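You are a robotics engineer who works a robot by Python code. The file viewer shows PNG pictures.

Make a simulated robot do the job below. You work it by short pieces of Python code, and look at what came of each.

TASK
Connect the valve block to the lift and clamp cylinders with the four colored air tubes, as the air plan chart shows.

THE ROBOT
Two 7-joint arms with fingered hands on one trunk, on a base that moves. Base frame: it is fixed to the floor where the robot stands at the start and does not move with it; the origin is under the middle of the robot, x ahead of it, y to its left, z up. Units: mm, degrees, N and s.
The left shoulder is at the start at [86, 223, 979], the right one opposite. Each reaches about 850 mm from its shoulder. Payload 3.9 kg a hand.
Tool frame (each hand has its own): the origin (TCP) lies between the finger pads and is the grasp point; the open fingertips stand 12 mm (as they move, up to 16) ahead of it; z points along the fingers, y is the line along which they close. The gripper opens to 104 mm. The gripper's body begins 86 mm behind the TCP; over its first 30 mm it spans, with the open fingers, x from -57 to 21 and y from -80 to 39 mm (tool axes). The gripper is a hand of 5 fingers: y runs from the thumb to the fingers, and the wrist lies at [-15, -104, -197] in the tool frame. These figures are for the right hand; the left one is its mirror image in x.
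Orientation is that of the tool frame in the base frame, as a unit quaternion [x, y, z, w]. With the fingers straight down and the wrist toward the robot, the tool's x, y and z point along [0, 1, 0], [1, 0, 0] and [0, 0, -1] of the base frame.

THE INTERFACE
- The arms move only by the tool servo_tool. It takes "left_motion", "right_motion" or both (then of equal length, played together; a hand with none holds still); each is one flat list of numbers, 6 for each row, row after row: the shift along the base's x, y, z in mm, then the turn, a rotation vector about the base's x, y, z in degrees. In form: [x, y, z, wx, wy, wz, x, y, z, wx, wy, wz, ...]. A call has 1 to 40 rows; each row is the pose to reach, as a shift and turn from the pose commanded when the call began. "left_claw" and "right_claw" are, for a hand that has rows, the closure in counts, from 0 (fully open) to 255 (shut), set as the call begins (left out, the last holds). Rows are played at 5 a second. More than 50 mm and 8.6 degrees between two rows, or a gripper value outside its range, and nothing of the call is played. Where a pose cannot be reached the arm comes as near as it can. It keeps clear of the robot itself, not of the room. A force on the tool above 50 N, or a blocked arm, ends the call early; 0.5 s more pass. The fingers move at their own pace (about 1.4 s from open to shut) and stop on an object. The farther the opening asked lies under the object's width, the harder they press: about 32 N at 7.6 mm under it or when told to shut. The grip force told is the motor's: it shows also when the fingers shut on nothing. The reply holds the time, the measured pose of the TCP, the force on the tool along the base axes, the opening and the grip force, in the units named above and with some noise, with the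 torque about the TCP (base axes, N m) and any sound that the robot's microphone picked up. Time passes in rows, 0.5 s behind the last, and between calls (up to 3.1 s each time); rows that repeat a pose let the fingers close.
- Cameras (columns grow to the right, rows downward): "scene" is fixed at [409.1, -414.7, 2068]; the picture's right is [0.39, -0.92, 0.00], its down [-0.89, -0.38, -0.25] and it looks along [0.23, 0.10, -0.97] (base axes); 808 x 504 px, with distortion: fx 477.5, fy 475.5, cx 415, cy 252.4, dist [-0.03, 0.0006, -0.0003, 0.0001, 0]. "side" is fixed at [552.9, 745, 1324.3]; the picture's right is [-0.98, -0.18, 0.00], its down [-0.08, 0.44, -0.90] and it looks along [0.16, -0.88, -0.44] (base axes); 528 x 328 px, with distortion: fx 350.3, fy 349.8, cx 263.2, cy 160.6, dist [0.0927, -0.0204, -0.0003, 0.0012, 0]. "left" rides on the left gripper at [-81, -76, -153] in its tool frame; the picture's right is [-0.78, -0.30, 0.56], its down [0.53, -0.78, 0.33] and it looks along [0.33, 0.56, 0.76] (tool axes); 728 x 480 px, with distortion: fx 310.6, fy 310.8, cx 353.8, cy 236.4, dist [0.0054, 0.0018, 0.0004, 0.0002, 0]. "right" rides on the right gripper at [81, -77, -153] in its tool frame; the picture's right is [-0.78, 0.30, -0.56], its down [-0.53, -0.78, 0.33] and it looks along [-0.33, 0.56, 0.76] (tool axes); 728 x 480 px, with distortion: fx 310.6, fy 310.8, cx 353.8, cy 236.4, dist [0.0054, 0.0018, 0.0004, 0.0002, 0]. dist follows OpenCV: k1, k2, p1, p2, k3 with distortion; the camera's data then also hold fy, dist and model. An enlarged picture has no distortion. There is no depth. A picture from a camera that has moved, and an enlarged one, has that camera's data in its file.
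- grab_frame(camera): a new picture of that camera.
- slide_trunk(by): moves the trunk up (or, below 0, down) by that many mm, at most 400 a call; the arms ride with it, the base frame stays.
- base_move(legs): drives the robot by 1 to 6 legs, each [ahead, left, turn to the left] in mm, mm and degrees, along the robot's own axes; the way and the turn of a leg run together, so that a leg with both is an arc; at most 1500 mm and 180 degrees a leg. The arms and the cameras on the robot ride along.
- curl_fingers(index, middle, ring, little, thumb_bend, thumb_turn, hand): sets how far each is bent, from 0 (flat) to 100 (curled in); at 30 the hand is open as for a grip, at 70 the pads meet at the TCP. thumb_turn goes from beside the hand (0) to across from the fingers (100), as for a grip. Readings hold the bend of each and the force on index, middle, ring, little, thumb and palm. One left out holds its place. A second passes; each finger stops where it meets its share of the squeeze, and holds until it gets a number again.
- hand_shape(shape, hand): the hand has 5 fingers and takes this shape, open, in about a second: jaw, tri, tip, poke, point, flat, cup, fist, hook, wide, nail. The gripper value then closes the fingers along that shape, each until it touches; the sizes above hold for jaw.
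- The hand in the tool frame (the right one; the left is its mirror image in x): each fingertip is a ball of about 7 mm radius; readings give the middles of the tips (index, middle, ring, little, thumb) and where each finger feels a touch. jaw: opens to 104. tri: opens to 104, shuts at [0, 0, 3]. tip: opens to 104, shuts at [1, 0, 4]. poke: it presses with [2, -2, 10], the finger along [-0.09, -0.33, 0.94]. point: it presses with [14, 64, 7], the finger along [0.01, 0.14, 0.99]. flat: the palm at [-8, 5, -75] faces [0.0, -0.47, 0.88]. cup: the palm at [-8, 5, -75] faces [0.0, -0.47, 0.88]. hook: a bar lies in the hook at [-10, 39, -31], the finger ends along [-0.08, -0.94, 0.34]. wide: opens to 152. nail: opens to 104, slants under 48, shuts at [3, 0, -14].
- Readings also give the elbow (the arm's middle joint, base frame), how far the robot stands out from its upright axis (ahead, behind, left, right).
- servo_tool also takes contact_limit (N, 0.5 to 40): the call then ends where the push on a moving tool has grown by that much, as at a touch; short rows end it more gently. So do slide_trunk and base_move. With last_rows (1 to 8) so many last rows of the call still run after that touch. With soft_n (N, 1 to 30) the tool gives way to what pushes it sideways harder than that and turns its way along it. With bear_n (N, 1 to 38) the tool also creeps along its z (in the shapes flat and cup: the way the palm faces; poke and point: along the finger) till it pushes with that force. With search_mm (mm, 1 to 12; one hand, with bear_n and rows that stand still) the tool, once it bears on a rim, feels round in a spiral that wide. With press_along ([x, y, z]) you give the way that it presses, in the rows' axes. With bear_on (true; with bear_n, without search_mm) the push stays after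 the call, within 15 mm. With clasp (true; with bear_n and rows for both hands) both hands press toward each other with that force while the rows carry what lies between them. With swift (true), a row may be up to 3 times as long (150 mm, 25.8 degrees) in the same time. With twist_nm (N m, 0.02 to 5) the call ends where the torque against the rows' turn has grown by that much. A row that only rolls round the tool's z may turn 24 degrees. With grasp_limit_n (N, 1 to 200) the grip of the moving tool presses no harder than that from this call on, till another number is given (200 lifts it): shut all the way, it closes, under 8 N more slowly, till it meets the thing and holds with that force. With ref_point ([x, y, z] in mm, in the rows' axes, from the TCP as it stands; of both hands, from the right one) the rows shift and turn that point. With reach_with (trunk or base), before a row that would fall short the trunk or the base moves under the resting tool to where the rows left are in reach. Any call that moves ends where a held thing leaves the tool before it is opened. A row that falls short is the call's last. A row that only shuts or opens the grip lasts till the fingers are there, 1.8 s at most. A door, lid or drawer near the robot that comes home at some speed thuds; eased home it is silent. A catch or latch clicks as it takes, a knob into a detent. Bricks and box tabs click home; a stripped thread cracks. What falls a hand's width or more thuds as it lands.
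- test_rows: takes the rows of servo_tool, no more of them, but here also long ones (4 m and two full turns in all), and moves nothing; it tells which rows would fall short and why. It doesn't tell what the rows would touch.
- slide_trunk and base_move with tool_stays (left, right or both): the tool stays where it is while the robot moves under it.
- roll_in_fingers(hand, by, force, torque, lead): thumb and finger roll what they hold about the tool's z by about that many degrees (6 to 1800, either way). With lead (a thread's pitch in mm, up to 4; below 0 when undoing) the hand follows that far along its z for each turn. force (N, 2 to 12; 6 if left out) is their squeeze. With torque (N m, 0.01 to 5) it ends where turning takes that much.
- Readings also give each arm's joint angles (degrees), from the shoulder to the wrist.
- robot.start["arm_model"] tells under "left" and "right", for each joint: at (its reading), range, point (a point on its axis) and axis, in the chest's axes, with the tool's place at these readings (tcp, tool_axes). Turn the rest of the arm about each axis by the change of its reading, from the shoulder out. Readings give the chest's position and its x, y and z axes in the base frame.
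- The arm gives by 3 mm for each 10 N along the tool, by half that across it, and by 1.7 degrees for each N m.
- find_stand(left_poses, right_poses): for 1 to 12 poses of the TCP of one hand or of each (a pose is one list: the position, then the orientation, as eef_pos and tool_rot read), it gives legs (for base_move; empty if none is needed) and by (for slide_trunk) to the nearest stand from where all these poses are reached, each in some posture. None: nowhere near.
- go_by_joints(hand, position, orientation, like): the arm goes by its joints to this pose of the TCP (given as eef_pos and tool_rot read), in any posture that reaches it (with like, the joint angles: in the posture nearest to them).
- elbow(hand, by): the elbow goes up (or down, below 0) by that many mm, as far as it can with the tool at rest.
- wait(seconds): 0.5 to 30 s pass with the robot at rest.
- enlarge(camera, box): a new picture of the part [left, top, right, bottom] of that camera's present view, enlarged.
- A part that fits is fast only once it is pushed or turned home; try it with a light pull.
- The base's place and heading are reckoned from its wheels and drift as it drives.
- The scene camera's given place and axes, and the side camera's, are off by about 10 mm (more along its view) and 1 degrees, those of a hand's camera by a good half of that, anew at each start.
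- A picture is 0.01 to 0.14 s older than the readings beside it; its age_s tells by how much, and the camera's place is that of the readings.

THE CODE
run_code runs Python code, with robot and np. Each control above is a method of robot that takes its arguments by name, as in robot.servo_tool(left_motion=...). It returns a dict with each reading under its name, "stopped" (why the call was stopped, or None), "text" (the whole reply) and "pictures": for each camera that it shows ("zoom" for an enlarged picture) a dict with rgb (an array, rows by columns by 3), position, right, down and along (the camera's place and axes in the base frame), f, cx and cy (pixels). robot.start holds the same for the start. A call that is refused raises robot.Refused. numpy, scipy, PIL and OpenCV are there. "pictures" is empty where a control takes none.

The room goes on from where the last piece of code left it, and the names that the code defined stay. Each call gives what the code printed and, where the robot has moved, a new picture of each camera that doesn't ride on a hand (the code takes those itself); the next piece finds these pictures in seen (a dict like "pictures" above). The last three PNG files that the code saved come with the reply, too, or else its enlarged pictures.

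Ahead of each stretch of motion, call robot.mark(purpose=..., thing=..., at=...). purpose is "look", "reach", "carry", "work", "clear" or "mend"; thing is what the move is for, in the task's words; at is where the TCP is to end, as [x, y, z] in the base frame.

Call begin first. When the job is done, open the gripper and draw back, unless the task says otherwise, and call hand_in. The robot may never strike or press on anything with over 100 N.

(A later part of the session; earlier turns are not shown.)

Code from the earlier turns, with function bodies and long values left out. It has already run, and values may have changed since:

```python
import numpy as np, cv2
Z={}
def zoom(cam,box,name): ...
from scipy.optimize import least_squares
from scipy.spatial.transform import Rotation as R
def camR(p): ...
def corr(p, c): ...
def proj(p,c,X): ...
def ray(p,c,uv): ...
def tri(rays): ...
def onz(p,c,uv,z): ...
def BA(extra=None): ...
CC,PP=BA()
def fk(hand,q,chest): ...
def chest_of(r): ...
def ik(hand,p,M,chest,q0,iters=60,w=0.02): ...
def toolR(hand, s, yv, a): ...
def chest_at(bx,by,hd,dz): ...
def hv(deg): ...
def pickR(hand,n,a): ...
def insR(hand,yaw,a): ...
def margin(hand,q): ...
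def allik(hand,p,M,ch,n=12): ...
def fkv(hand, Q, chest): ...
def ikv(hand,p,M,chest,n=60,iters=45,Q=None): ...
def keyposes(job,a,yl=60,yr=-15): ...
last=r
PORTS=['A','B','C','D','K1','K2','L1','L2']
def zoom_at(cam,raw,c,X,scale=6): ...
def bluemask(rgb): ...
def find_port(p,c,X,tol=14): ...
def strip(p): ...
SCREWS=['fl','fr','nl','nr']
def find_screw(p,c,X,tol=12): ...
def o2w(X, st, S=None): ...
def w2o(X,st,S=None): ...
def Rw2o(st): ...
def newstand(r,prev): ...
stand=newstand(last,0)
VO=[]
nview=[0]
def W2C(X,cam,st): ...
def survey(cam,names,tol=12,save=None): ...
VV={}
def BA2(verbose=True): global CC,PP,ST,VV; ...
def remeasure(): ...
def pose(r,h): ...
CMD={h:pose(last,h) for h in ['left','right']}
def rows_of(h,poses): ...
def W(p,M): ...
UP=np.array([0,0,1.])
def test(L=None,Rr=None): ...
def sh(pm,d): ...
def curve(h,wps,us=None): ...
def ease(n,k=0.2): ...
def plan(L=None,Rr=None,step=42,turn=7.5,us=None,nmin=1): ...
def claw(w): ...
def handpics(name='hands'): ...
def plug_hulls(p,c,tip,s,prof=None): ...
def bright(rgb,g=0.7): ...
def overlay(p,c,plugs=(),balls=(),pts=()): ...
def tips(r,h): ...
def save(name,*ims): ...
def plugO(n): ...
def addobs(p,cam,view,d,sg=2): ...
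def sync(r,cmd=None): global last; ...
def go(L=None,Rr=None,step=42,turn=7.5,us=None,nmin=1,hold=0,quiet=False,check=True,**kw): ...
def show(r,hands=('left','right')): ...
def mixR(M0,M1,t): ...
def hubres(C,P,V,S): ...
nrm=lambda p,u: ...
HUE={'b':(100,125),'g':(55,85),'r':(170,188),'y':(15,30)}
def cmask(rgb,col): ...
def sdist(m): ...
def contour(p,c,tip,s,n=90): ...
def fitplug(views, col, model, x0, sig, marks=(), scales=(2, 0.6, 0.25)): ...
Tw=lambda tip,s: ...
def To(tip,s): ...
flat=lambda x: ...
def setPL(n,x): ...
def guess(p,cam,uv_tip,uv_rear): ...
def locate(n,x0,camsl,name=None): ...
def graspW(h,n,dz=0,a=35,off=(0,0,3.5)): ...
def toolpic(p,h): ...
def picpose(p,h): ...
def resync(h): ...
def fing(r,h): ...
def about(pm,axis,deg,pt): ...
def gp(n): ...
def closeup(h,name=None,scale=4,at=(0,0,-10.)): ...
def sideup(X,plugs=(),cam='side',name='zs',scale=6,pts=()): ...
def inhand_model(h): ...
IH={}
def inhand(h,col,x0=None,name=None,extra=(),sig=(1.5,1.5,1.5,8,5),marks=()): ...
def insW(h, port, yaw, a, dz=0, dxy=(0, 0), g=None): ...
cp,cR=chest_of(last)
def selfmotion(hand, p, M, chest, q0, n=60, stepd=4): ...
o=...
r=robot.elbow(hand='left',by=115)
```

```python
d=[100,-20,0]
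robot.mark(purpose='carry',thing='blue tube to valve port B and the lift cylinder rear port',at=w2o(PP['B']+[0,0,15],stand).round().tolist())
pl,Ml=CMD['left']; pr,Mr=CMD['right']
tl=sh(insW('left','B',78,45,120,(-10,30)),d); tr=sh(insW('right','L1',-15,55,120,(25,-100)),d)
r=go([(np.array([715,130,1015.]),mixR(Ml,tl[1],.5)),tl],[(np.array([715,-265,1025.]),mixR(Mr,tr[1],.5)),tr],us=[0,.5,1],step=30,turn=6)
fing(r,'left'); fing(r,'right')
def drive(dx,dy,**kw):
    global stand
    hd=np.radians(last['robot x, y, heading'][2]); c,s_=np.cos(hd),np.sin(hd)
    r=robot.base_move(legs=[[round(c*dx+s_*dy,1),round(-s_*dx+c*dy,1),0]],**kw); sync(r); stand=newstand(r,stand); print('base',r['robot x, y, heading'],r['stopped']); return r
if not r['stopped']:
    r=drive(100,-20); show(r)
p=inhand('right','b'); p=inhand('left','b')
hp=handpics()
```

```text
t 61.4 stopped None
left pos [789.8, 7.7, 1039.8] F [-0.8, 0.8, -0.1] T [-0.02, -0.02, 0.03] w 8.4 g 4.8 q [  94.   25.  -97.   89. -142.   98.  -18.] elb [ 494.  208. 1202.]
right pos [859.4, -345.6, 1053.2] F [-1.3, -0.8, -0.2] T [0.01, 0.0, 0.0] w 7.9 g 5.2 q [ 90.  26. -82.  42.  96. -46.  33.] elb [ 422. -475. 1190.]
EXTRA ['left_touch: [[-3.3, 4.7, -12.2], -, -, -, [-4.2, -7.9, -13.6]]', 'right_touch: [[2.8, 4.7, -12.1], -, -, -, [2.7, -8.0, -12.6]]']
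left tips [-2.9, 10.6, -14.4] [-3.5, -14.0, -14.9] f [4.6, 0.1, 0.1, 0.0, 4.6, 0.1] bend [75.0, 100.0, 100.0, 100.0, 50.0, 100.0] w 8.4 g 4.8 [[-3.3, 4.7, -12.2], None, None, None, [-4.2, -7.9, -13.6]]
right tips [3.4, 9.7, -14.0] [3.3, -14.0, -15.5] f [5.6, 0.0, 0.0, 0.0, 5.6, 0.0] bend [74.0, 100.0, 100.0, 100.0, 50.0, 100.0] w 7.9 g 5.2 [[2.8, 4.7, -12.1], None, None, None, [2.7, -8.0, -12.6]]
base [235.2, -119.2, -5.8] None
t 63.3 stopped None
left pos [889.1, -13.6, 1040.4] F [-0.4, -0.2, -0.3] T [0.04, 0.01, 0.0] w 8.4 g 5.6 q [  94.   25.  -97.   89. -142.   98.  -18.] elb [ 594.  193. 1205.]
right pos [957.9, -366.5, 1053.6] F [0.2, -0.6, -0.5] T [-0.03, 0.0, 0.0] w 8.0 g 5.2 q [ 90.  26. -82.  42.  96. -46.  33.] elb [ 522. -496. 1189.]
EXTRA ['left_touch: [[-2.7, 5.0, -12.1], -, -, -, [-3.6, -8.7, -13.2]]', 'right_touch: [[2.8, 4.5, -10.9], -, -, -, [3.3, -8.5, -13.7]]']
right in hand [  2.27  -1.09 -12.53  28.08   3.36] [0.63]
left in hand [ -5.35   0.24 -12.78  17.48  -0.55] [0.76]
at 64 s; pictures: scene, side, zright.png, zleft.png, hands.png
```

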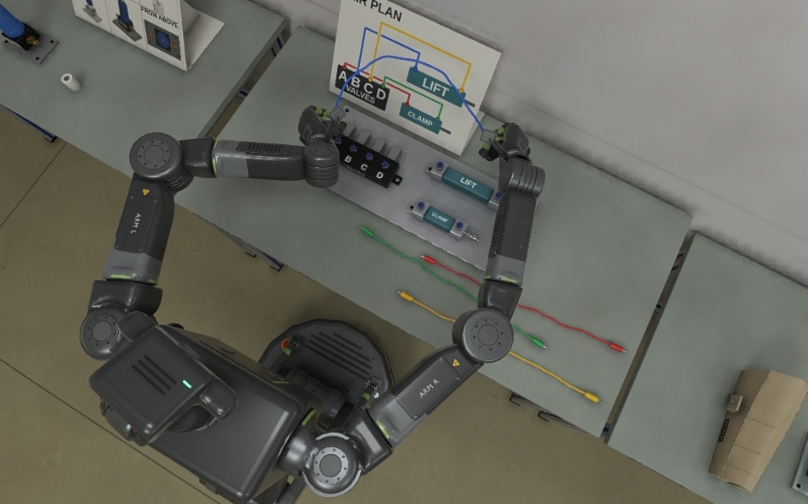

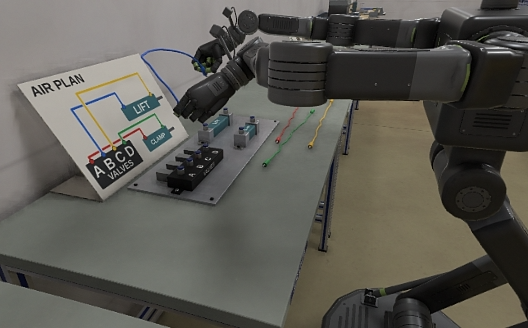

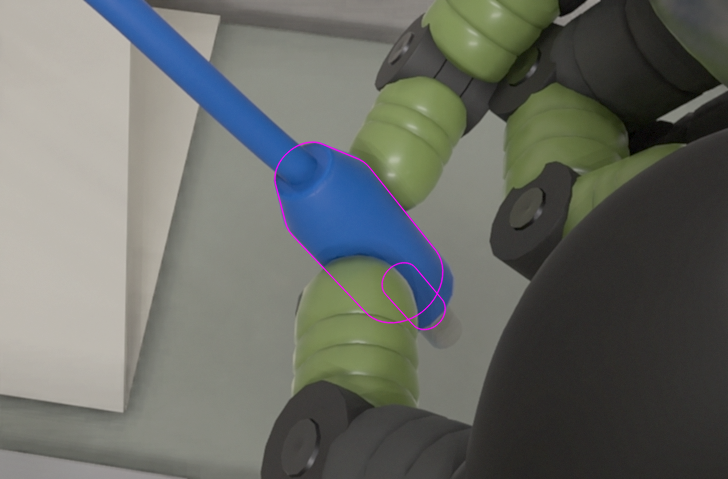

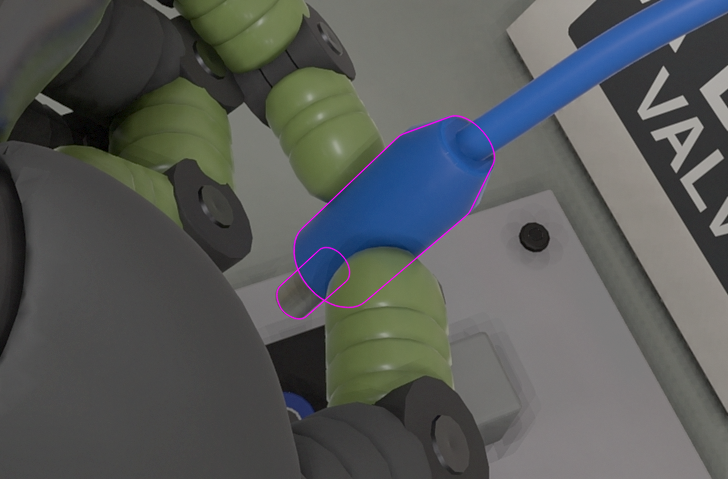

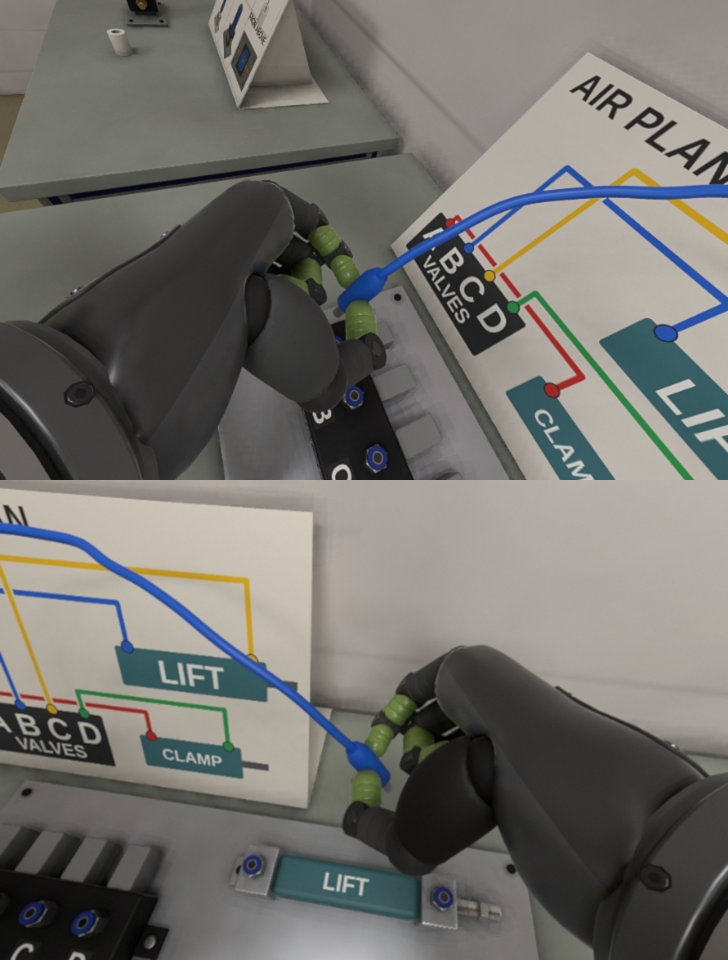

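```python
survey('left',PORTS+SCREWS); survey('right',PORTS+SCREWS)
s=BA2()
p=inhand('right','b',x0=[1.5,-1.8,-13.3,25,1]); p=inhand('left','b',x0=[-5,0,-12.8,18,0])
pl,Ml=resync('left') and CMD['left']; resync('right')
tip,s_=inhand_model('left')(IH['left'])
p=sideup(o2w(pl,stand),plugs=[(o2w(pl+Ml@tip,stand),Rw2o(stand).T@Ml@s_)],scale=4)
```

```text
left left5 [('B', [-5.1, 2.0]), ('C', [-5.0, 2.0]), ('fl', [-5.5, 2.1])]
right right6 [('D', [-0.4, 2.3]), ('L1', [-0.6, 2.6]), ('L2', [-0.2, 2.8]), ('fr', [-0.5, 2.7])]
rms 0.46 max 2.4
scene [-1.16 -3.19 16.73 -0.28  0.46  0.53]
side [ 1.7  -3.68  3.76 -0.29 -0.07 -1.1 ]
left [-5.26 -1.91 -0.6   0.32 -0.45 -0.1 ]
right [-2.66  3.82 -2.98  0.02 -0.16  0.26]
{0: array([0., 0., 0.]), 1: array([ 1.91, -3.7 ,  0.01]), 2: array([ 3.97, -3.32, -0.06])}
{'A': [897.9, 2.7, 908.7], 'B': [892.5, -45.1, 908.7], 'C': [887.1, -92.9, 908.7], 'D': [881.7, -140.7, 908.7], 'K1': [808.2, -271.6, 918.8], 'K2': [795.8, -381.2, 918.8], 'L1': [929.0, -275.1, 918.6], 'L2': [909.8, -444.6, 918.6], 'bL': [666.9, 326.0, 857.0], 'bR': [602.7, -235.4, 857.0]}
right in hand [  1.4   -3.13 -12.48  22.37  -1.62] [0.73]
left in hand [ -5.51  -0.72 -11.96  16.6   -1.07] [0.74]
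at 64 s; pictures: zright.png, zleft.png, zs.png
```

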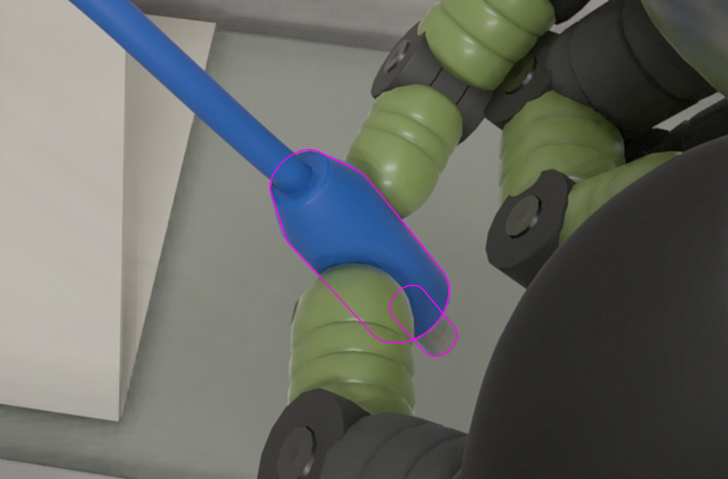

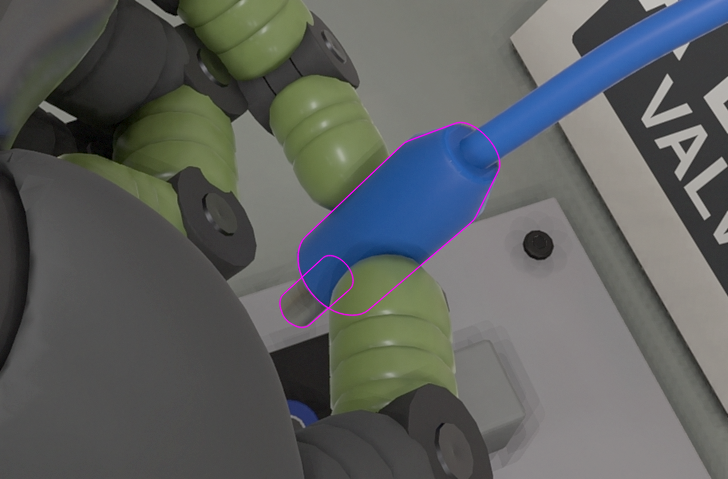

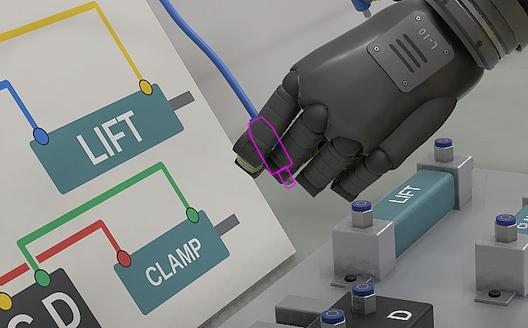

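```python
pw,Mw=o2w(pl,stand),Rw2o(stand).T@Ml
for nm,uv in [('little',(347,185)),('ring',(315,183)),('middle',(277,168)),('index',(250,152)),('littleMCP',(408,125))]:
    o,d_=ray(p,CC['side'],uv); o=Mw.T@(o-pw); d_=Mw.T@d_
    print(nm,[(o+d_*(y-o[1])/d_[1]).round(1) for y in (20,30)])
zb=PP['B'][2]
for zt in [891,893]:
    c=[onz(Z['s_valve'],CC['scene'],u,zt) for u in [(123,214),(549,436),(628,297),(211,86)]]
    e=hv(-6.5); print(zt,[(round((x-PP['B'])@e,1),round((x-PP['B'])@hv(83.5),1)) for x in c])
print(tri([ray(Z['s_valve'],CC['scene'],(123,214)),ray(Z['splate'],CC['side'],(231,238))]))
```

```text
little [array([ 45.3,  20. , -53.8]), array([ 46.9,  30. , -61.5])]
ring [array([ 31.5,  20. , -37.1]), array([ 33.3,  30. , -45. ])]
middle [array([  9.7,  20. , -22.9]), array([ 11.9,  30. , -31. ])]
index [array([ -8.1,  20. , -15.3]), array([ -5.6,  30. , -23.6])]
littleMCP [array([  46. ,   20. , -112.6]), array([  47.6,   30. , -119.3])]
891 [(np.float64(-42.0), np.float64(74.2)), (np.float64(-42.0), np.float64(-125.6)), (np.float64(25.9), np.float64(-123.7)), (np.float64(24.7), np.float64(72.8))]
893 [(np.float64(-42.6), np.float64(73.4)), (np.float64(-42.7), np.float64(-126.1)), (np.float64(25.1), np.float64(-124.2)), (np.float64(23.9), np.float64(72.0))]
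(array([856.62,  32.72, 890.75]), [2.521254976529612, 2.521254976529608])
at 64 s; pictures: none, as the robot has not moved
```

```python
tl=insW('left','B',80,20,9); tr=insW('right','L1',-15,24,22)
pl,Ml=CMD['left']; pr,Mr=CMD['right']
r=go([(tl[0]+[0,4,45],mixR(Ml,tl[1],.8)),tl],[(tr[0]+[4,-15,45],mixR(Mr,tr[1],.8)),tr],us=[0,.62,1],step=18,turn=4,hold=1)
fing(r,'left'); fing(r,'right')
def ih(h,col,**kw):
    x0=IH[h].copy(); x0[:3]=0.5*x0[:3]+0.5*np.array([-5,-0.8,-12.5] if h=='left' else [2,-1.8,-13]); return inhand(h,col,x0=x0,**kw)
pL_=ih('left','b'); pR_=ih('right','b')
hp=handpics()
```

```text
t 67.8 stopped None
left pos [898.9, -42.6, 933.9] F [0.1, 0.6, -0.4] T [0.03, 0.03, -0.01] w 7.5 g 5.0 q [  86.   13. -121.   80. -160.   92.   22.] elb [ 600.  128. 1154.]
right pos [928.3, -263.0, 961.0] F [-0.6, -0.2, 0.3] T [-0.05, -0.01, 0.01] w 8.0 g 5.6 q [ 63.  26. -64.  56. 108. -22.  26.] elb [ 485. -496. 1064.]
EXTRA ['left_touch: [[-3.6, 5.0, -11.8], -, -, -, [-2.1, -8.3, -12.7]]', 'right_touch: [[2.1, 5.2, -11.0], -, -, -, [2.2, -8.0, -13.9]]']
left tips [-2.9, 10.2, -12.7] [-3.4, -13.3, -15.0] f [5.7, 0.0, 0.1, 0.0, 5.5, 0.0] bend [74.0, 100.0, 100.0, 100.0, 50.0, 100.0] w 7.5 g 5.0 [[-3.6, 5.0, -11.8], None, None, None, [-2.1, -8.3, -12.7]]
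right tips [3.4, 9.7, -14.0] [2.1, -14.1, -15.2] f [5.8, 0.1, 0.0, 0.0, 6.0, 0.1] bend [74.0, 100.0, 100.0, 100.0, 50.0, 100.0] w 8.0 g 5.6 [[2.1, 5.2, -11.0], None, None, None, [2.2, -8.0, -13.9]]
left in hand [ -5.16  -0.63 -11.86  17.26  -0.92] [0.73]
right in hand [  1.36  -3.16 -12.29  23.02  -2.  ] [0.72]
at 68 s; pictures: scene, side, zleft.png, zright.png, hands.png
```

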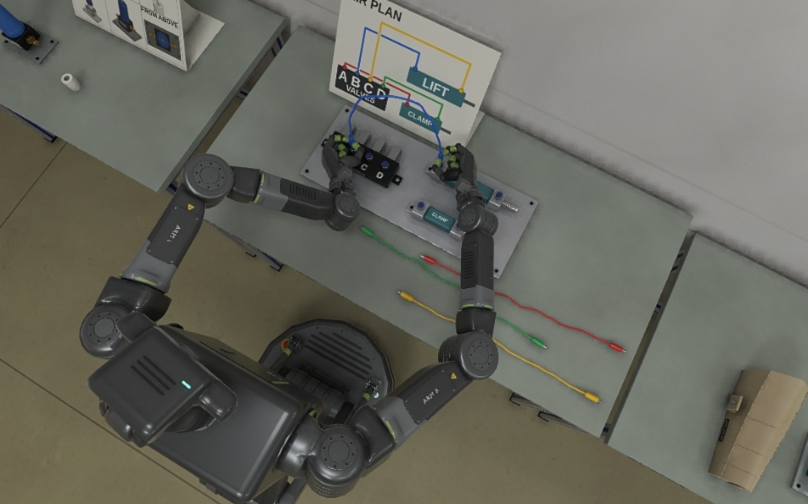

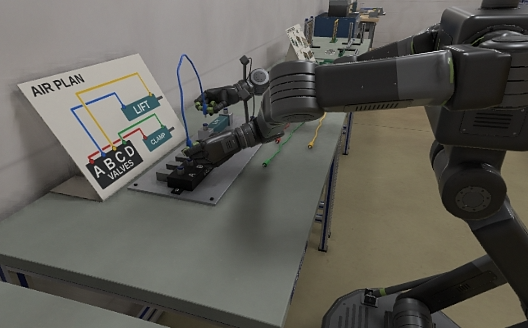

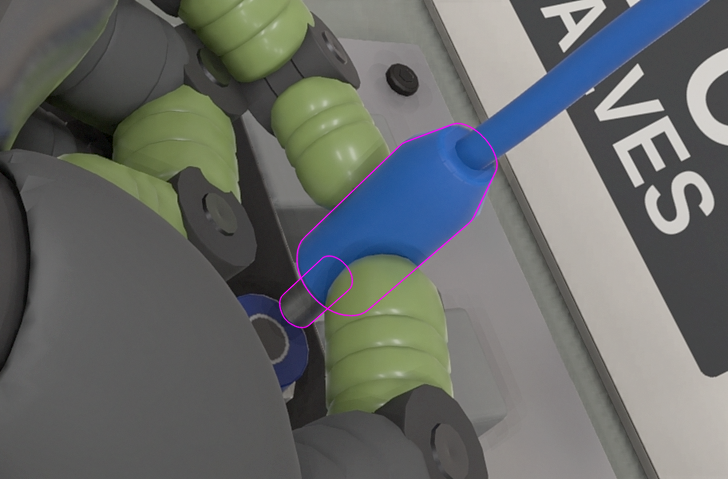

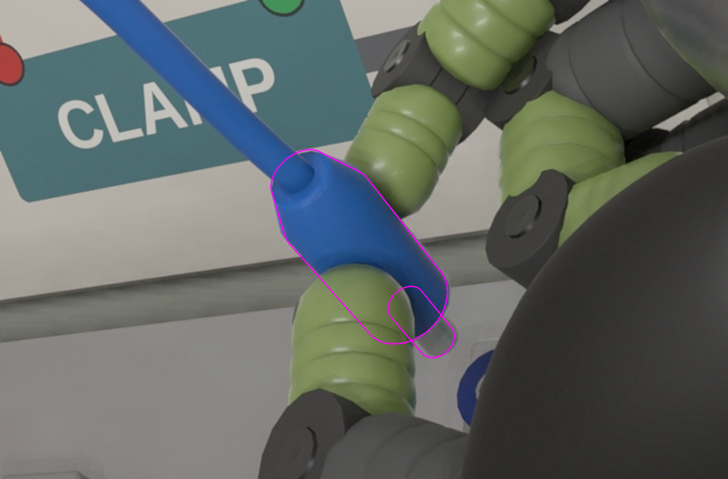

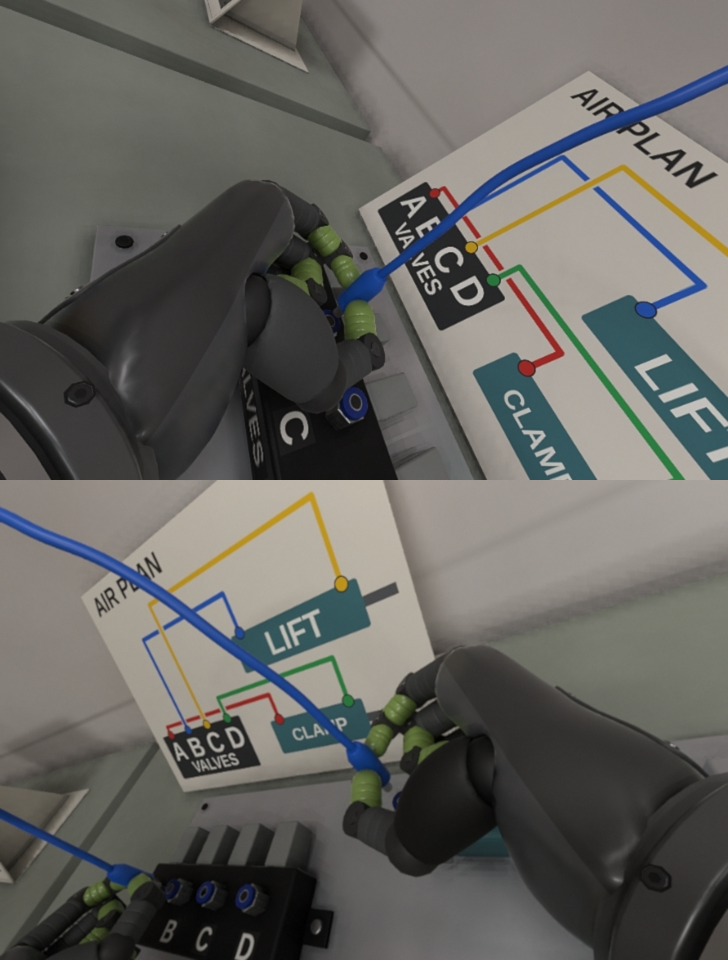

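```python
survey('left',PORTS+SCREWS); survey('right',PORTS+SCREWS)
VL='left%d'%(nview[0]-1); VR='right%d'%nview[0]
addobs(hl_ if False else zoom_at('left',hp['left'],CC['left'],hp['left']['position']+camR(hp['left'])[:,2],scale=4),'left',VL,{})
s=BA2(False); print(VV[VL],VV[VR])
def toolW(h,raw,view):
    # tool pose in the world from a hand picture with its view correction
    o,M=corr(raw,CC[h]+VV.get(view,np.zeros(6))); ot,Mt=corr(toolpic(raw,h),CC[h])
    Mo=M@Mt.T; return o2w(o-Mo@ot,stand),Rw2o(stand).T@Mo
TW={'left':toolW('left',hp['left'],VL),'right':toolW('right',hp['right'],VR)}
def plugW(h,x=None):
    tip,s_=inhand_model(h)(IH[h] if x is None else x); p,M=TW[h]; return p+M@tip,M@s_
for h,n in [('left','B'),('right','L1')]: print(h,plugW(h)[0]-PP[n],plugW(h)[1])
def crop(im,uv,w=400,h=300,k=2): return cv2.resize(cv2.getRectSubPix(im,(w//k,h//k),(float(uv[0]),float(uv[1]))),(w,h),interpolation=cv2.INTER_CUBIC)
pr_=zoom_at('right',hp['right'],CC['right'],w2o(PP['B']+[0,0,20],stand),scale=6)
save('z1',overlay(pr_,CC['right']+VV[VR],[To(*plugW('left'))],pts=[w2o(PP[n],stand) for n in 'BC']))
ps_=sideup(PP['B']+[0,0,20],[plugW('left')],cam='scene',name='z2',pts=[PP['B'],PP['C']])
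pd_=sideup(PP['L1']+[0,0,30],[plugW('right')],cam='side',name='z3',pts=[PP['L1']])
```

```text
left left7 [('C', [0.6, 0.2]), ('fl', [0.5, 0.1]), ('nl', [0.4, -0.0])]
right right8 [('B', [2.5, -0.4]), ('C', [2.6, -0.4]), ('D', [2.5, -0.2]), ('fl', [2.9, -0.4])]
rms 0.47 max 2.4
[-0.34  0.17  0.04 -0.01 -0.01  0.01] [-1.12 -0.12  0.02  0.   -0.09  0.01]
left [-1.6  -0.18 10.66] [-0.05 -0.   -1.  ]
right [-2.91  0.1  22.51] [-0.04 -0.01 -1.  ]
at 68 s; pictures: z1.png, z2.png, z3.png
```

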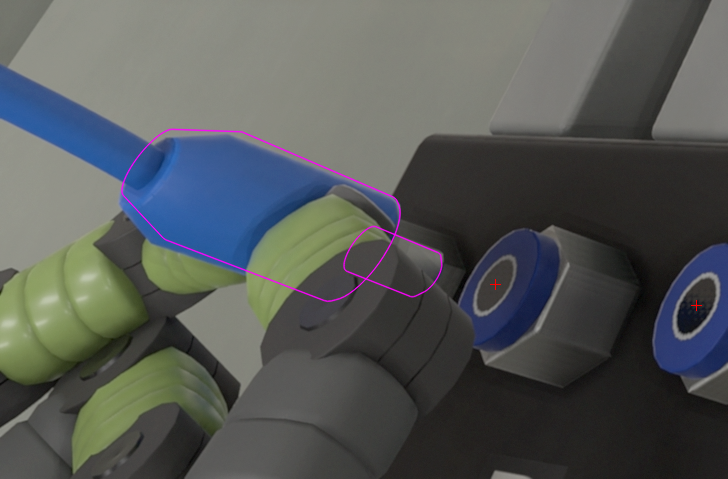

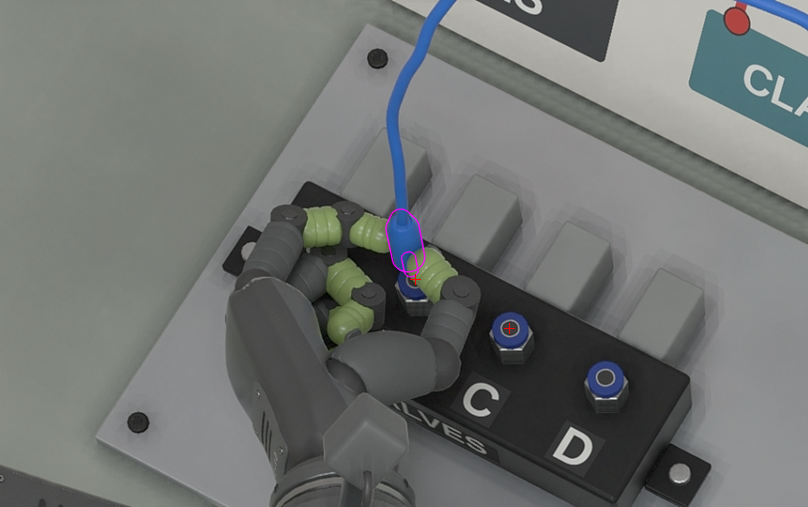

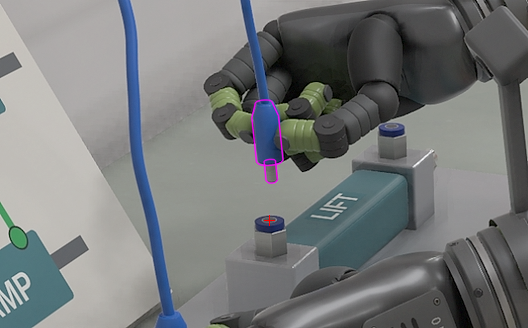

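```python
def Ttw(h): return lambda tip,s:(TW[h][0]+TW[h][1]@tip,TW[h][1]@s)
def Tto(h): return lambda tip,s:To(*Ttw(h)(tip,s))
x,q=fitplug([(pL_,CC['left'],Tw),(pr_,CC['right']+VV[VR],Tto('left')),(ps_,CC['scene'],Ttw('left'))],'b',inhand_model('left'),IH['left'],[2,2,2,8,5],scales=(1,.5,.3))
print(x,q,plugW('left',x)[0]-PP['B'],plugW('left',x)[1]); IH['left']=x
err=plugW('left')[0]-PP['B']
robot.mark(purpose='work',thing='blue tube into valve port B',at=(CMD['left'][0]-[err[0],err[1],err[2]+11]).round().tolist())
p,M=CMD['left']; dv=Rw2o(stand)@np.array([-err[0],-err[1],0])
r=go([(p+dv+[0,0,-err[2]+3],M),(p+dv+[0,0,-err[2]-6],M)],None,step=2.5,contact_limit=3,hold=2); fing(r,'left')
def measure(h,col,port,other=False):
    global TW
    raw=survey(h,PORTS+SCREWS,tol=5); v=h+str(nview[0]); 
    if any(o['view']==v for o in VO): quickview(h,v)
    p=ih(h,col); TW[h]=toolW(h,raw,v); t,s_=plugW(h); print(h,'tip-port',t-PP[port],'dir',s_); return t-PP[port],s_
def quickview(h,v):
    l=[o for o in VO if o['view']==v]
    def res(x): return np.r_[np.concatenate([(proj(o['p'],CC[h]+x,w2o(PP[o['name']],stand))-o['uv'])/o['sg'] for o in l]),x/[1,1,1,.12,.12,.12]]
    VV[v]=least_squares(res,np.zeros(6),loss='soft_l1').x
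e,s_=measure('left','b','B')
```

```text
[ -5.66  -1.43 -12.71  18.64   0.35] [0.78, 0.59, 0.6] [-1.66 -0.42 11.39] [-0.03  0.01 -1.  ]
t 70.0 stopped stopped in row 9 (left hand): the force on the tool changed by as much as was asked; the commanded pose now lies on the row's line, as far along as the tool got
left pos [900.5, -42.5, 921.2] F [-0.2, 0.1, 1.0] T [0.07, 0.06, -0.03] w 7.5 g 9.2 q [  84.   12. -122.   78. -160.   91.   23.] elb [ 602.  124. 1146.]
EXTRA ['left_touch: [[-1.2, 5.2, -10.1], -, -, [47.4, 10.9, -39.0], [-2.3, -7.7, -11.1]]', 'right_touch: [[2.0, 4.8, -11.3], -, -, -, [2.0, -6.5, -12.4]]']
left tips [-2.5, 9.7, -14.2] [-3.2, -14.5, -15.5] f [7.8, 0.1, 0.0, 1.7, 7.3, 0.0] bend [74.0, 100.0, 100.0, 100.0, 50.0, 100.0] w 7.5 g 9.2 [[-1.2, 5.2, -10.1], None, None, [47.4, 10.9, -39.0], [-2.3, -7.7, -11.1]]
left left9 [('C', [-0.4, -0.3]), ('fl', [-0.5, -0.4]), ('nl', [-0.7, -0.0])]
left in hand [ -5.2   -1.53 -12.23  19.22  -0.59] [0.76]
left tip-port [-0.5   0.19 -2.41] dir [-0.02 -0.   -1.  ]
at 70 s; pictures: scene, side, zleft.png
```

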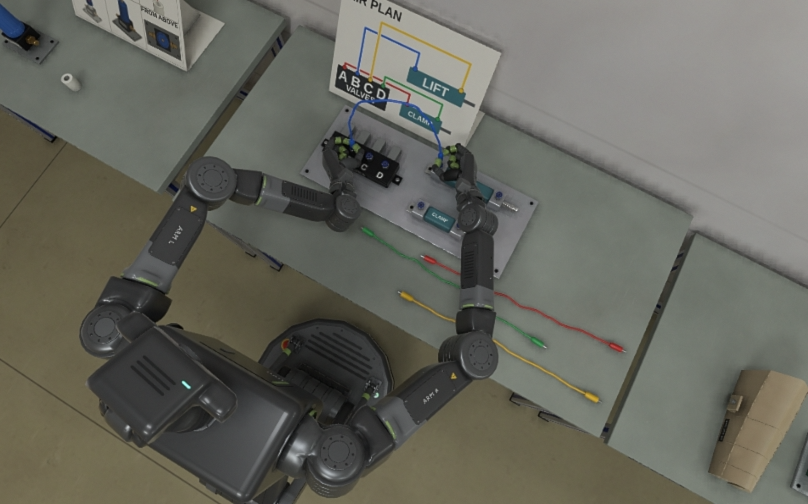

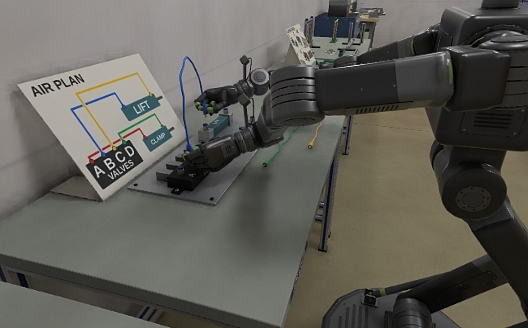

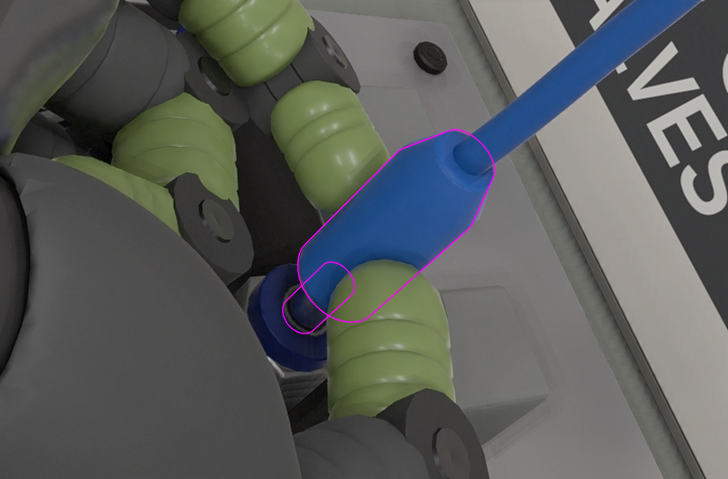

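```python
def tilt(h,pm,deg,dz=0):
    p,M=pm; g=p+M@IH[h][:3]; sg=1 if h=='left' else -1
    p2,M2=about(pm,M[:,1]*sg,deg,g); return p2+[0,0,dz],M2
def a_hand(h,M): return np.degrees(np.arcsin(-M[2,2]))
t=tilt('left',CMD['left'],13,-4); print(a_hand('left',CMD['left'][1]),a_hand('left',t[1]))
assert a_hand('left',t[1])>30
r=go([tilt('left',CMD['left'],6.5,-1.5),t],None,turn=3,contact_limit=5,hold=2); fing(r,'left')
IH['left'][3]+=8
e,s_=measure('left','b','B')
```

```text
20.358265846345454 33.3582625405826
t 72.2 stopped None
left pos [899.1, -41.1, 916.5] F [2.0, 1.4, 4.9] T [0.02, -0.01, -0.01] w 7.6 g 12.0 q [  87.   13. -118.   78. -150.   88.   11.] elb [ 600.  129. 1160.]
EXTRA ['left_mean force: [1.83, 0.61, 3.3]', 'left_touch: [[-0.2, 4.6, -8.5], -, -, -, [-1.9, -9.5, -10.1]]', 'right_mean force: [-0.33, -0.24, -0.16]', 'right_touch: [[2.2, 4.5, -10.9], -, -, -, [2.2, -8.9, -12.9]]']
left tips [-2.5, 9.7, -14.2] [-3.2, -14.5, -15.5] f [11.9, 0.0, 0.0, 0.0, 10.3, 0.2] bend [74.0, 100.0, 100.0, 100.0, 50.0, 100.0] w 7.6 g 12.0 [[-0.2, 4.6, -8.5], None, None, None, [-1.9, -9.5, -10.1]]
left left10 [('C', [-0.5, 0.4]), ('fl', [-0.7, 0.2])]
left in hand [ -5.52  -1.25 -12.43  29.55  -2.22] [0.71]
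left tip-port [-0.37  0.23 -4.29] dir [-0.06 -0.03 -1.  ]
at 72 s; pictures: scene, side, zleft.png
```

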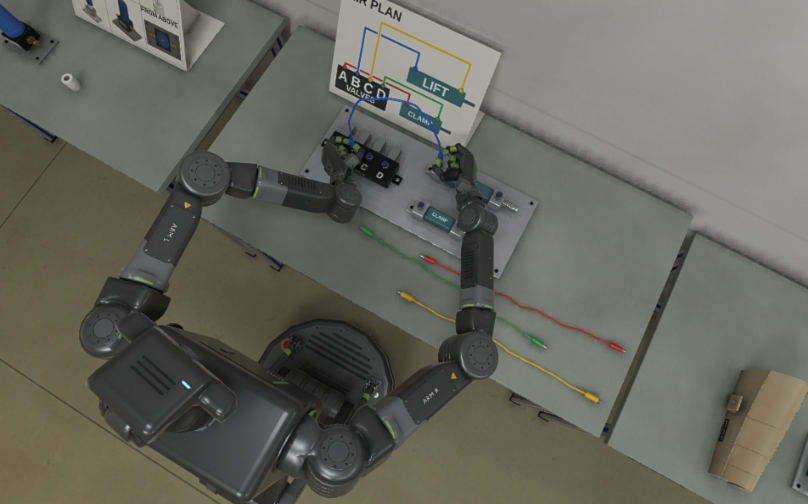

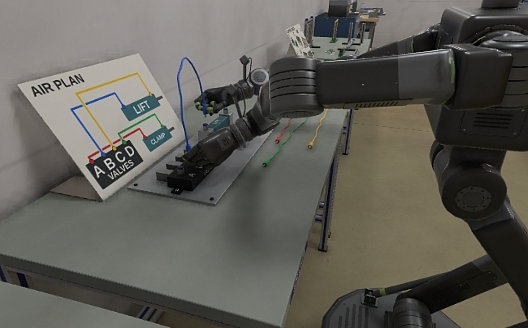

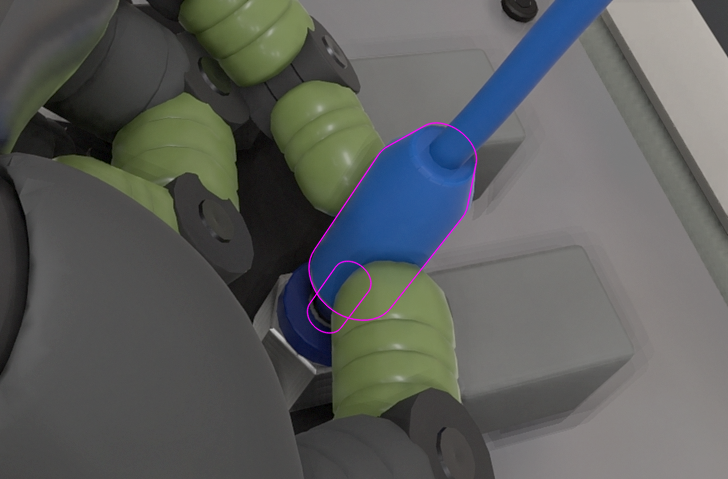

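```python
def straighten(h,pm,frac=1.0):
    tip,s_=inhand_model(h)(IH[h]); p,M=pm; sw=Rw2o(stand)@plugW(h)[1]; ax=np.cross(sw,-UP)
    return about(pm,ax,frac*np.degrees(np.arcsin(np.linalg.norm(ax))),p+M@tip)
p,M=straighten('left',CMD['left'],0.7)
r=go([(p+[0,0,-1],M),(p+[0,0,-9.5],M)],None,step=1.8,turn=1.5,contact_limit=12,hold=2,grasp_limit_n=18); fing(r,'left')
e,s_=measure('left','b','B')
```

```text
t 77.2 stopped None
left pos [897.9, -43.2, 908.8] F [-0.1, 1.0, 7.1] T [-0.08, 0.08, 0.05] w 7.9 g 18.2 q [  86.   12. -120.   76. -153.   89.   13.] elb [ 603.  122. 1150.]
EXTRA ['left_mean force: [1.41, 2.01, 9.35]', 'left_touch: [[-5.0, 4.8, -11.5], -, -, -, [-1.6, -7.8, -9.9]]', 'right_mean force: [-0.03, -0.02, -0.34]', 'right_touch: [[2.0, 4.5, -10.7], -, -, -, [1.5, -8.3, -13.2]]']
left tips [-6.1, 10.2, -14.1] [-4.5, -13.5, -14.8] f [16.0, 0.1, 0.0, 0.1, 15.4, 0.1] bend [75.0, 100.0, 100.0, 100.0, 50.0, 100.0] w 7.9 g 18.2 [[-5.0, 4.8, -11.5], None, None, None, [-1.6, -7.8, -9.9]]
left left11 [('C', [0.6, -0.4]), ('fl', [0.6, -0.9]), ('nl', [-1.2, -1.3])]
left in hand [ -7.18  -0.84 -12.37  23.79  -2.32] [0.64]
left tip-port [ -1.19  -0.09 -11.45] dir [-0.12  0.01 -0.99]
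at 77 s; pictures: scene, side, zleft.png
```

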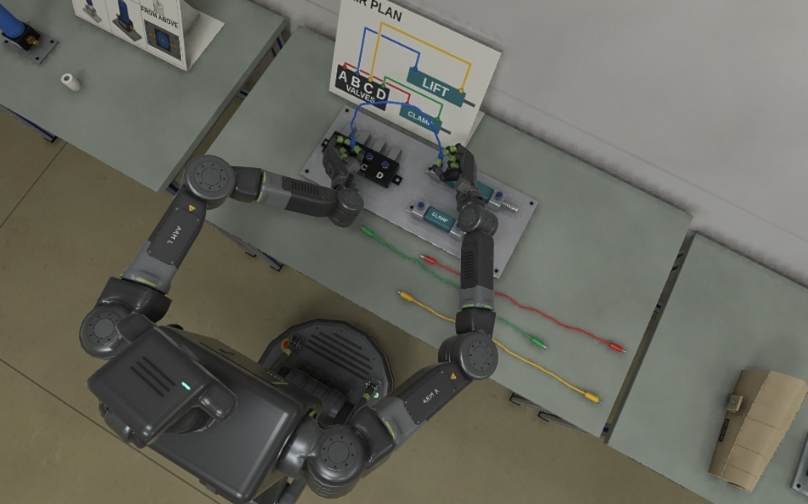

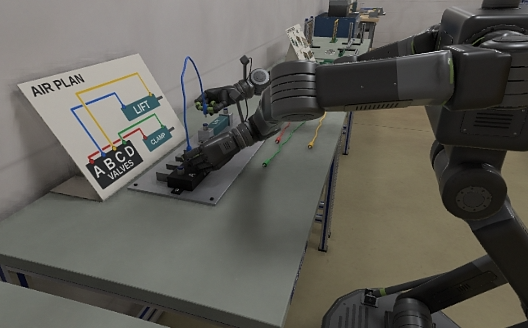

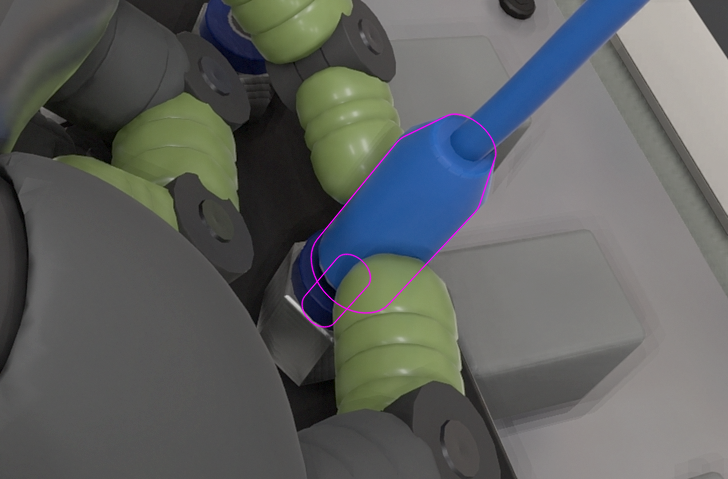

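```python
rr=robot.grab_frame(camera='right')['pictures']['right']
pr_=zoom_at('right',rr,CC['right'],w2o(PP['B']+[0,0,10],stand),scale=6)
save('z1',bright(pr_['rgb']))
ps_=sideup(PP['B']+[0,0,10],cam='side',name='z2')
raw=robot.grab_frame(camera='left')['pictures']['left']
p=zoom_at('left',toolpic(raw,'left'),CC['left'],np.array([5,0,-5.]),scale=6); save('z3',bright(p['rgb'],.6))
```

```text
at 77 s; pictures: z1.png, z2.png, z3.png
```

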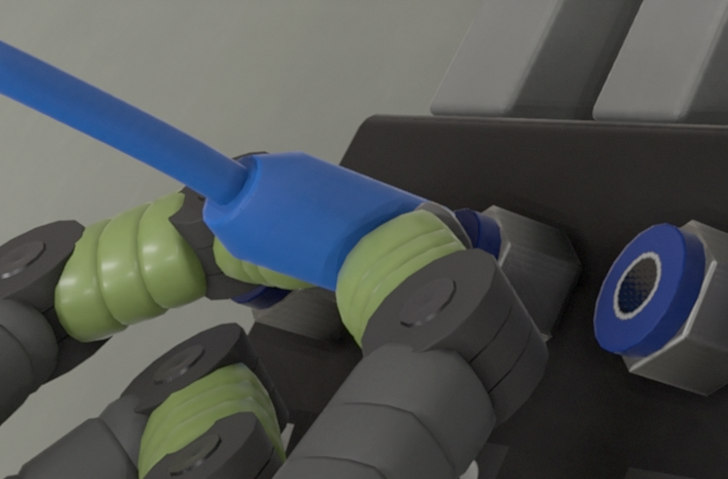

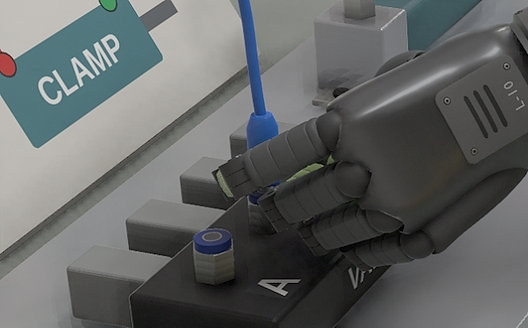

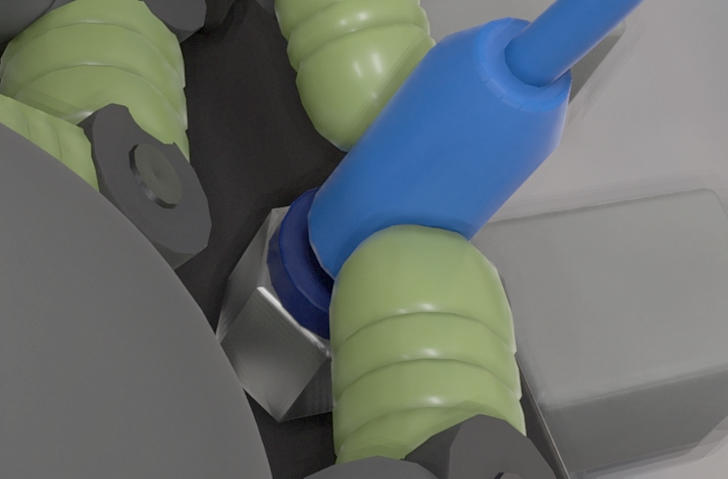

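```python
hsv=cv2.cvtColor(p['rgb'],cv2.COLOR_RGB2HSV); print(hsv[130,450],hsv[220,330],hsv[280,295],hsv[240,295],hsv[60,540])
p,M=CMD['left']
r=go([(p+[0,0,-5.5],M)],None,step=1.5,contact_limit=14,hold=2,grasp_limit_n=24); fing(r,'left')
def gapview(h,name='z3'):
    raw=robot.grab_frame(camera=h)['pictures'][h]
    p=zoom_at(h,toolpic(raw,h),CC[h],np.array([5 if h=='left' else -5,0,-5.]),scale=6); save(name,bright(p['rgb'],.6)); return p
p=gapview('left')
```

```text
[109 212 137] [110 213  91] [115 180  51] [115 191  44] [110 217 127]
t 78.8 stopped None
left pos [899.5, -41.7, 906.7] F [2.2, 0.7, 9.4] T [0.01, 0.06, -0.01] w 7.2 g 24.4 q [  85.   12. -120.   76. -153.   88.   13.] elb [ 601.  120. 1149.]
EXTRA ['left_mean force: [1.64, 1.24, 10.62]', 'left_touch: [[-0.7, 4.7, -9.2], -, -, -, [-0.4, -8.3, -9.5]]', 'right_mean force: [0.17, -0.2, -0.34]', 'right_touch: [[2.6, 5.7, -11.5], -, -, -, [1.6, -8.0, -13.4]]', 'heard: snap']
left tips [-3.9, 8.9, -14.4] [-4.5, -13.5, -14.8] f [23.9, 0.0, 0.1, 0.0, 21.5, 0.0] bend [75.0, 100.0, 100.0, 100.0, 50.0, 100.0] w 7.2 g 24.4 [[-0.7, 4.7, -9.2], None, None, None, [-0.4, -8.3, -9.5]]
at 79 s; pictures: scene, side, z3.png
```

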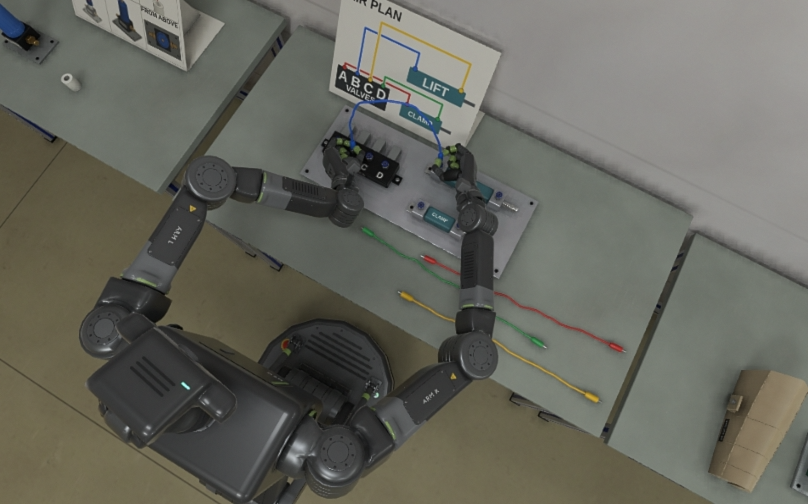

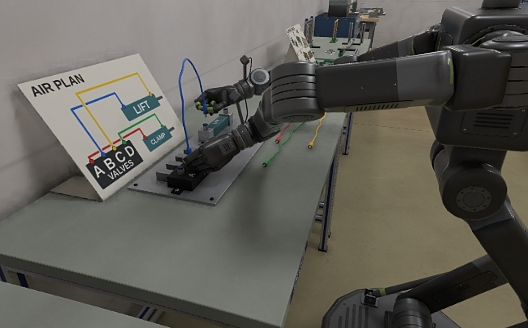

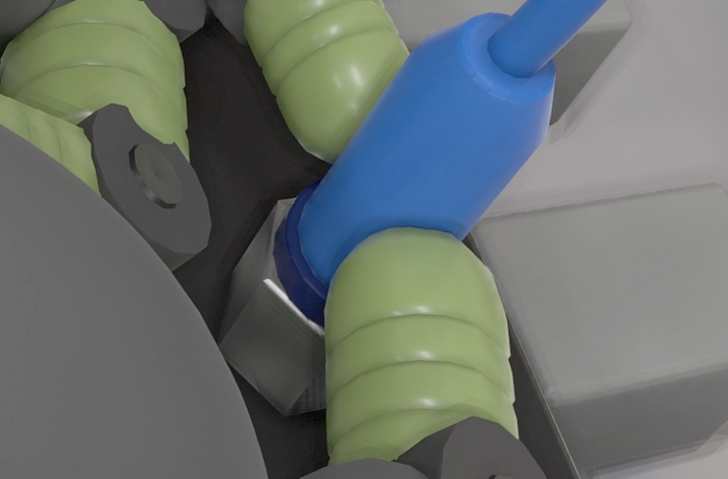

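```python
HUE['b']=(100,112)
p,M=CMD['left']
r=go([(p+[-0.3,-0.3,6],M)],None,step=2.5,hold=2); fing(r,'left')
p=gapview('left')
```

```text
t 79.9 stopped None
left pos [899.4, -41.7, 906.9] F [1.7, 1.1, 3.0] T [-0.07, -0.01, -0.03] w 6.9 g 23.8 q [  85.   12. -120.   76. -153.   88.   13.] elb [ 601.  122. 1150.]
EXTRA ['left_mean force: [0.94, 1.26, 1.88]', 'left_touch: [[-1.1, 4.9, -9.5], -, -, -, [-0.6, -8.4, -9.0]]', 'right_mean force: [0.1, 0.16, -0.26]', 'right_touch: [[1.9, 4.0, -11.7], -, -, -, [1.9, -7.6, -13.5]]']
left tips [-3.9, 8.9, -14.4] [-3.0, -12.4, -14.9] f [22.0, 0.0, 0.0, 0.1, 20.7, 0.0] bend [74.0, 100.0, 100.0, 100.0, 50.0, 100.0] w 6.9 g 23.8 [[-1.1, 4.9, -9.5], None, None, None, [-0.6, -8.4, -9.0]]
at 80 s; pictures: scene, side, z3.png
```

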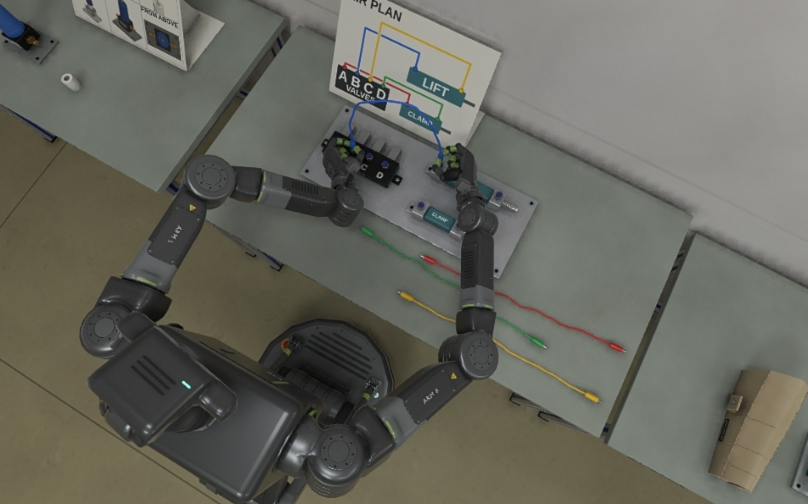

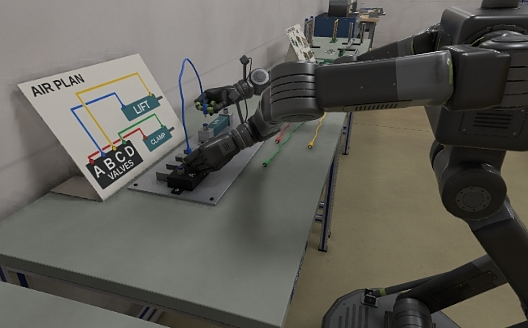

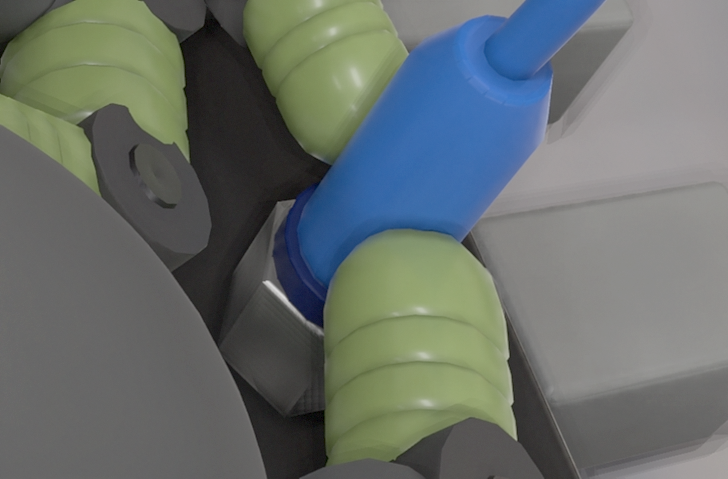

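```python
p,M=CMD['left']
r=go([(p+[0,0,4.5],M)],None,step=2.5,hold=2); fing(r,'left')
p=gapview('left')
```

```text
t 81.1 stopped None
left pos [900.0, -43.2, 909.6] F [2.2, -1.8, -4.8] T [-0.03, -0.06, 0.01] w 5.5 g 24.0 q [  86.   12. -120.   77. -153.   89.   13.] elb [ 605.  124. 1152.]
EXTRA ['left_mean force: [1.08, -0.31, -4.86]', 'left_touch: [[-0.9, 4.7, -9.0], -, -, -, [2.1, -8.2, -8.8]]', 'right_mean force: [0.15, -0.39, -0.69]', 'right_touch: [[2.2, 4.3, -11.3], -, -, -, [1.9, -7.9, -12.7]]']
left tips [-3.7, 9.9, -13.8] [-1.2, -14.2, -13.6] f [20.4, 0.0, 0.0, 0.1, 20.7, 0.0] bend [74.0, 100.0, 100.0, 100.0, 50.0, 100.0] w 5.5 g 24.0 [[-0.9, 4.7, -9.0], None, None, None, [2.1, -8.2, -8.8]]
at 81 s; pictures: scene, side, z3.png
```

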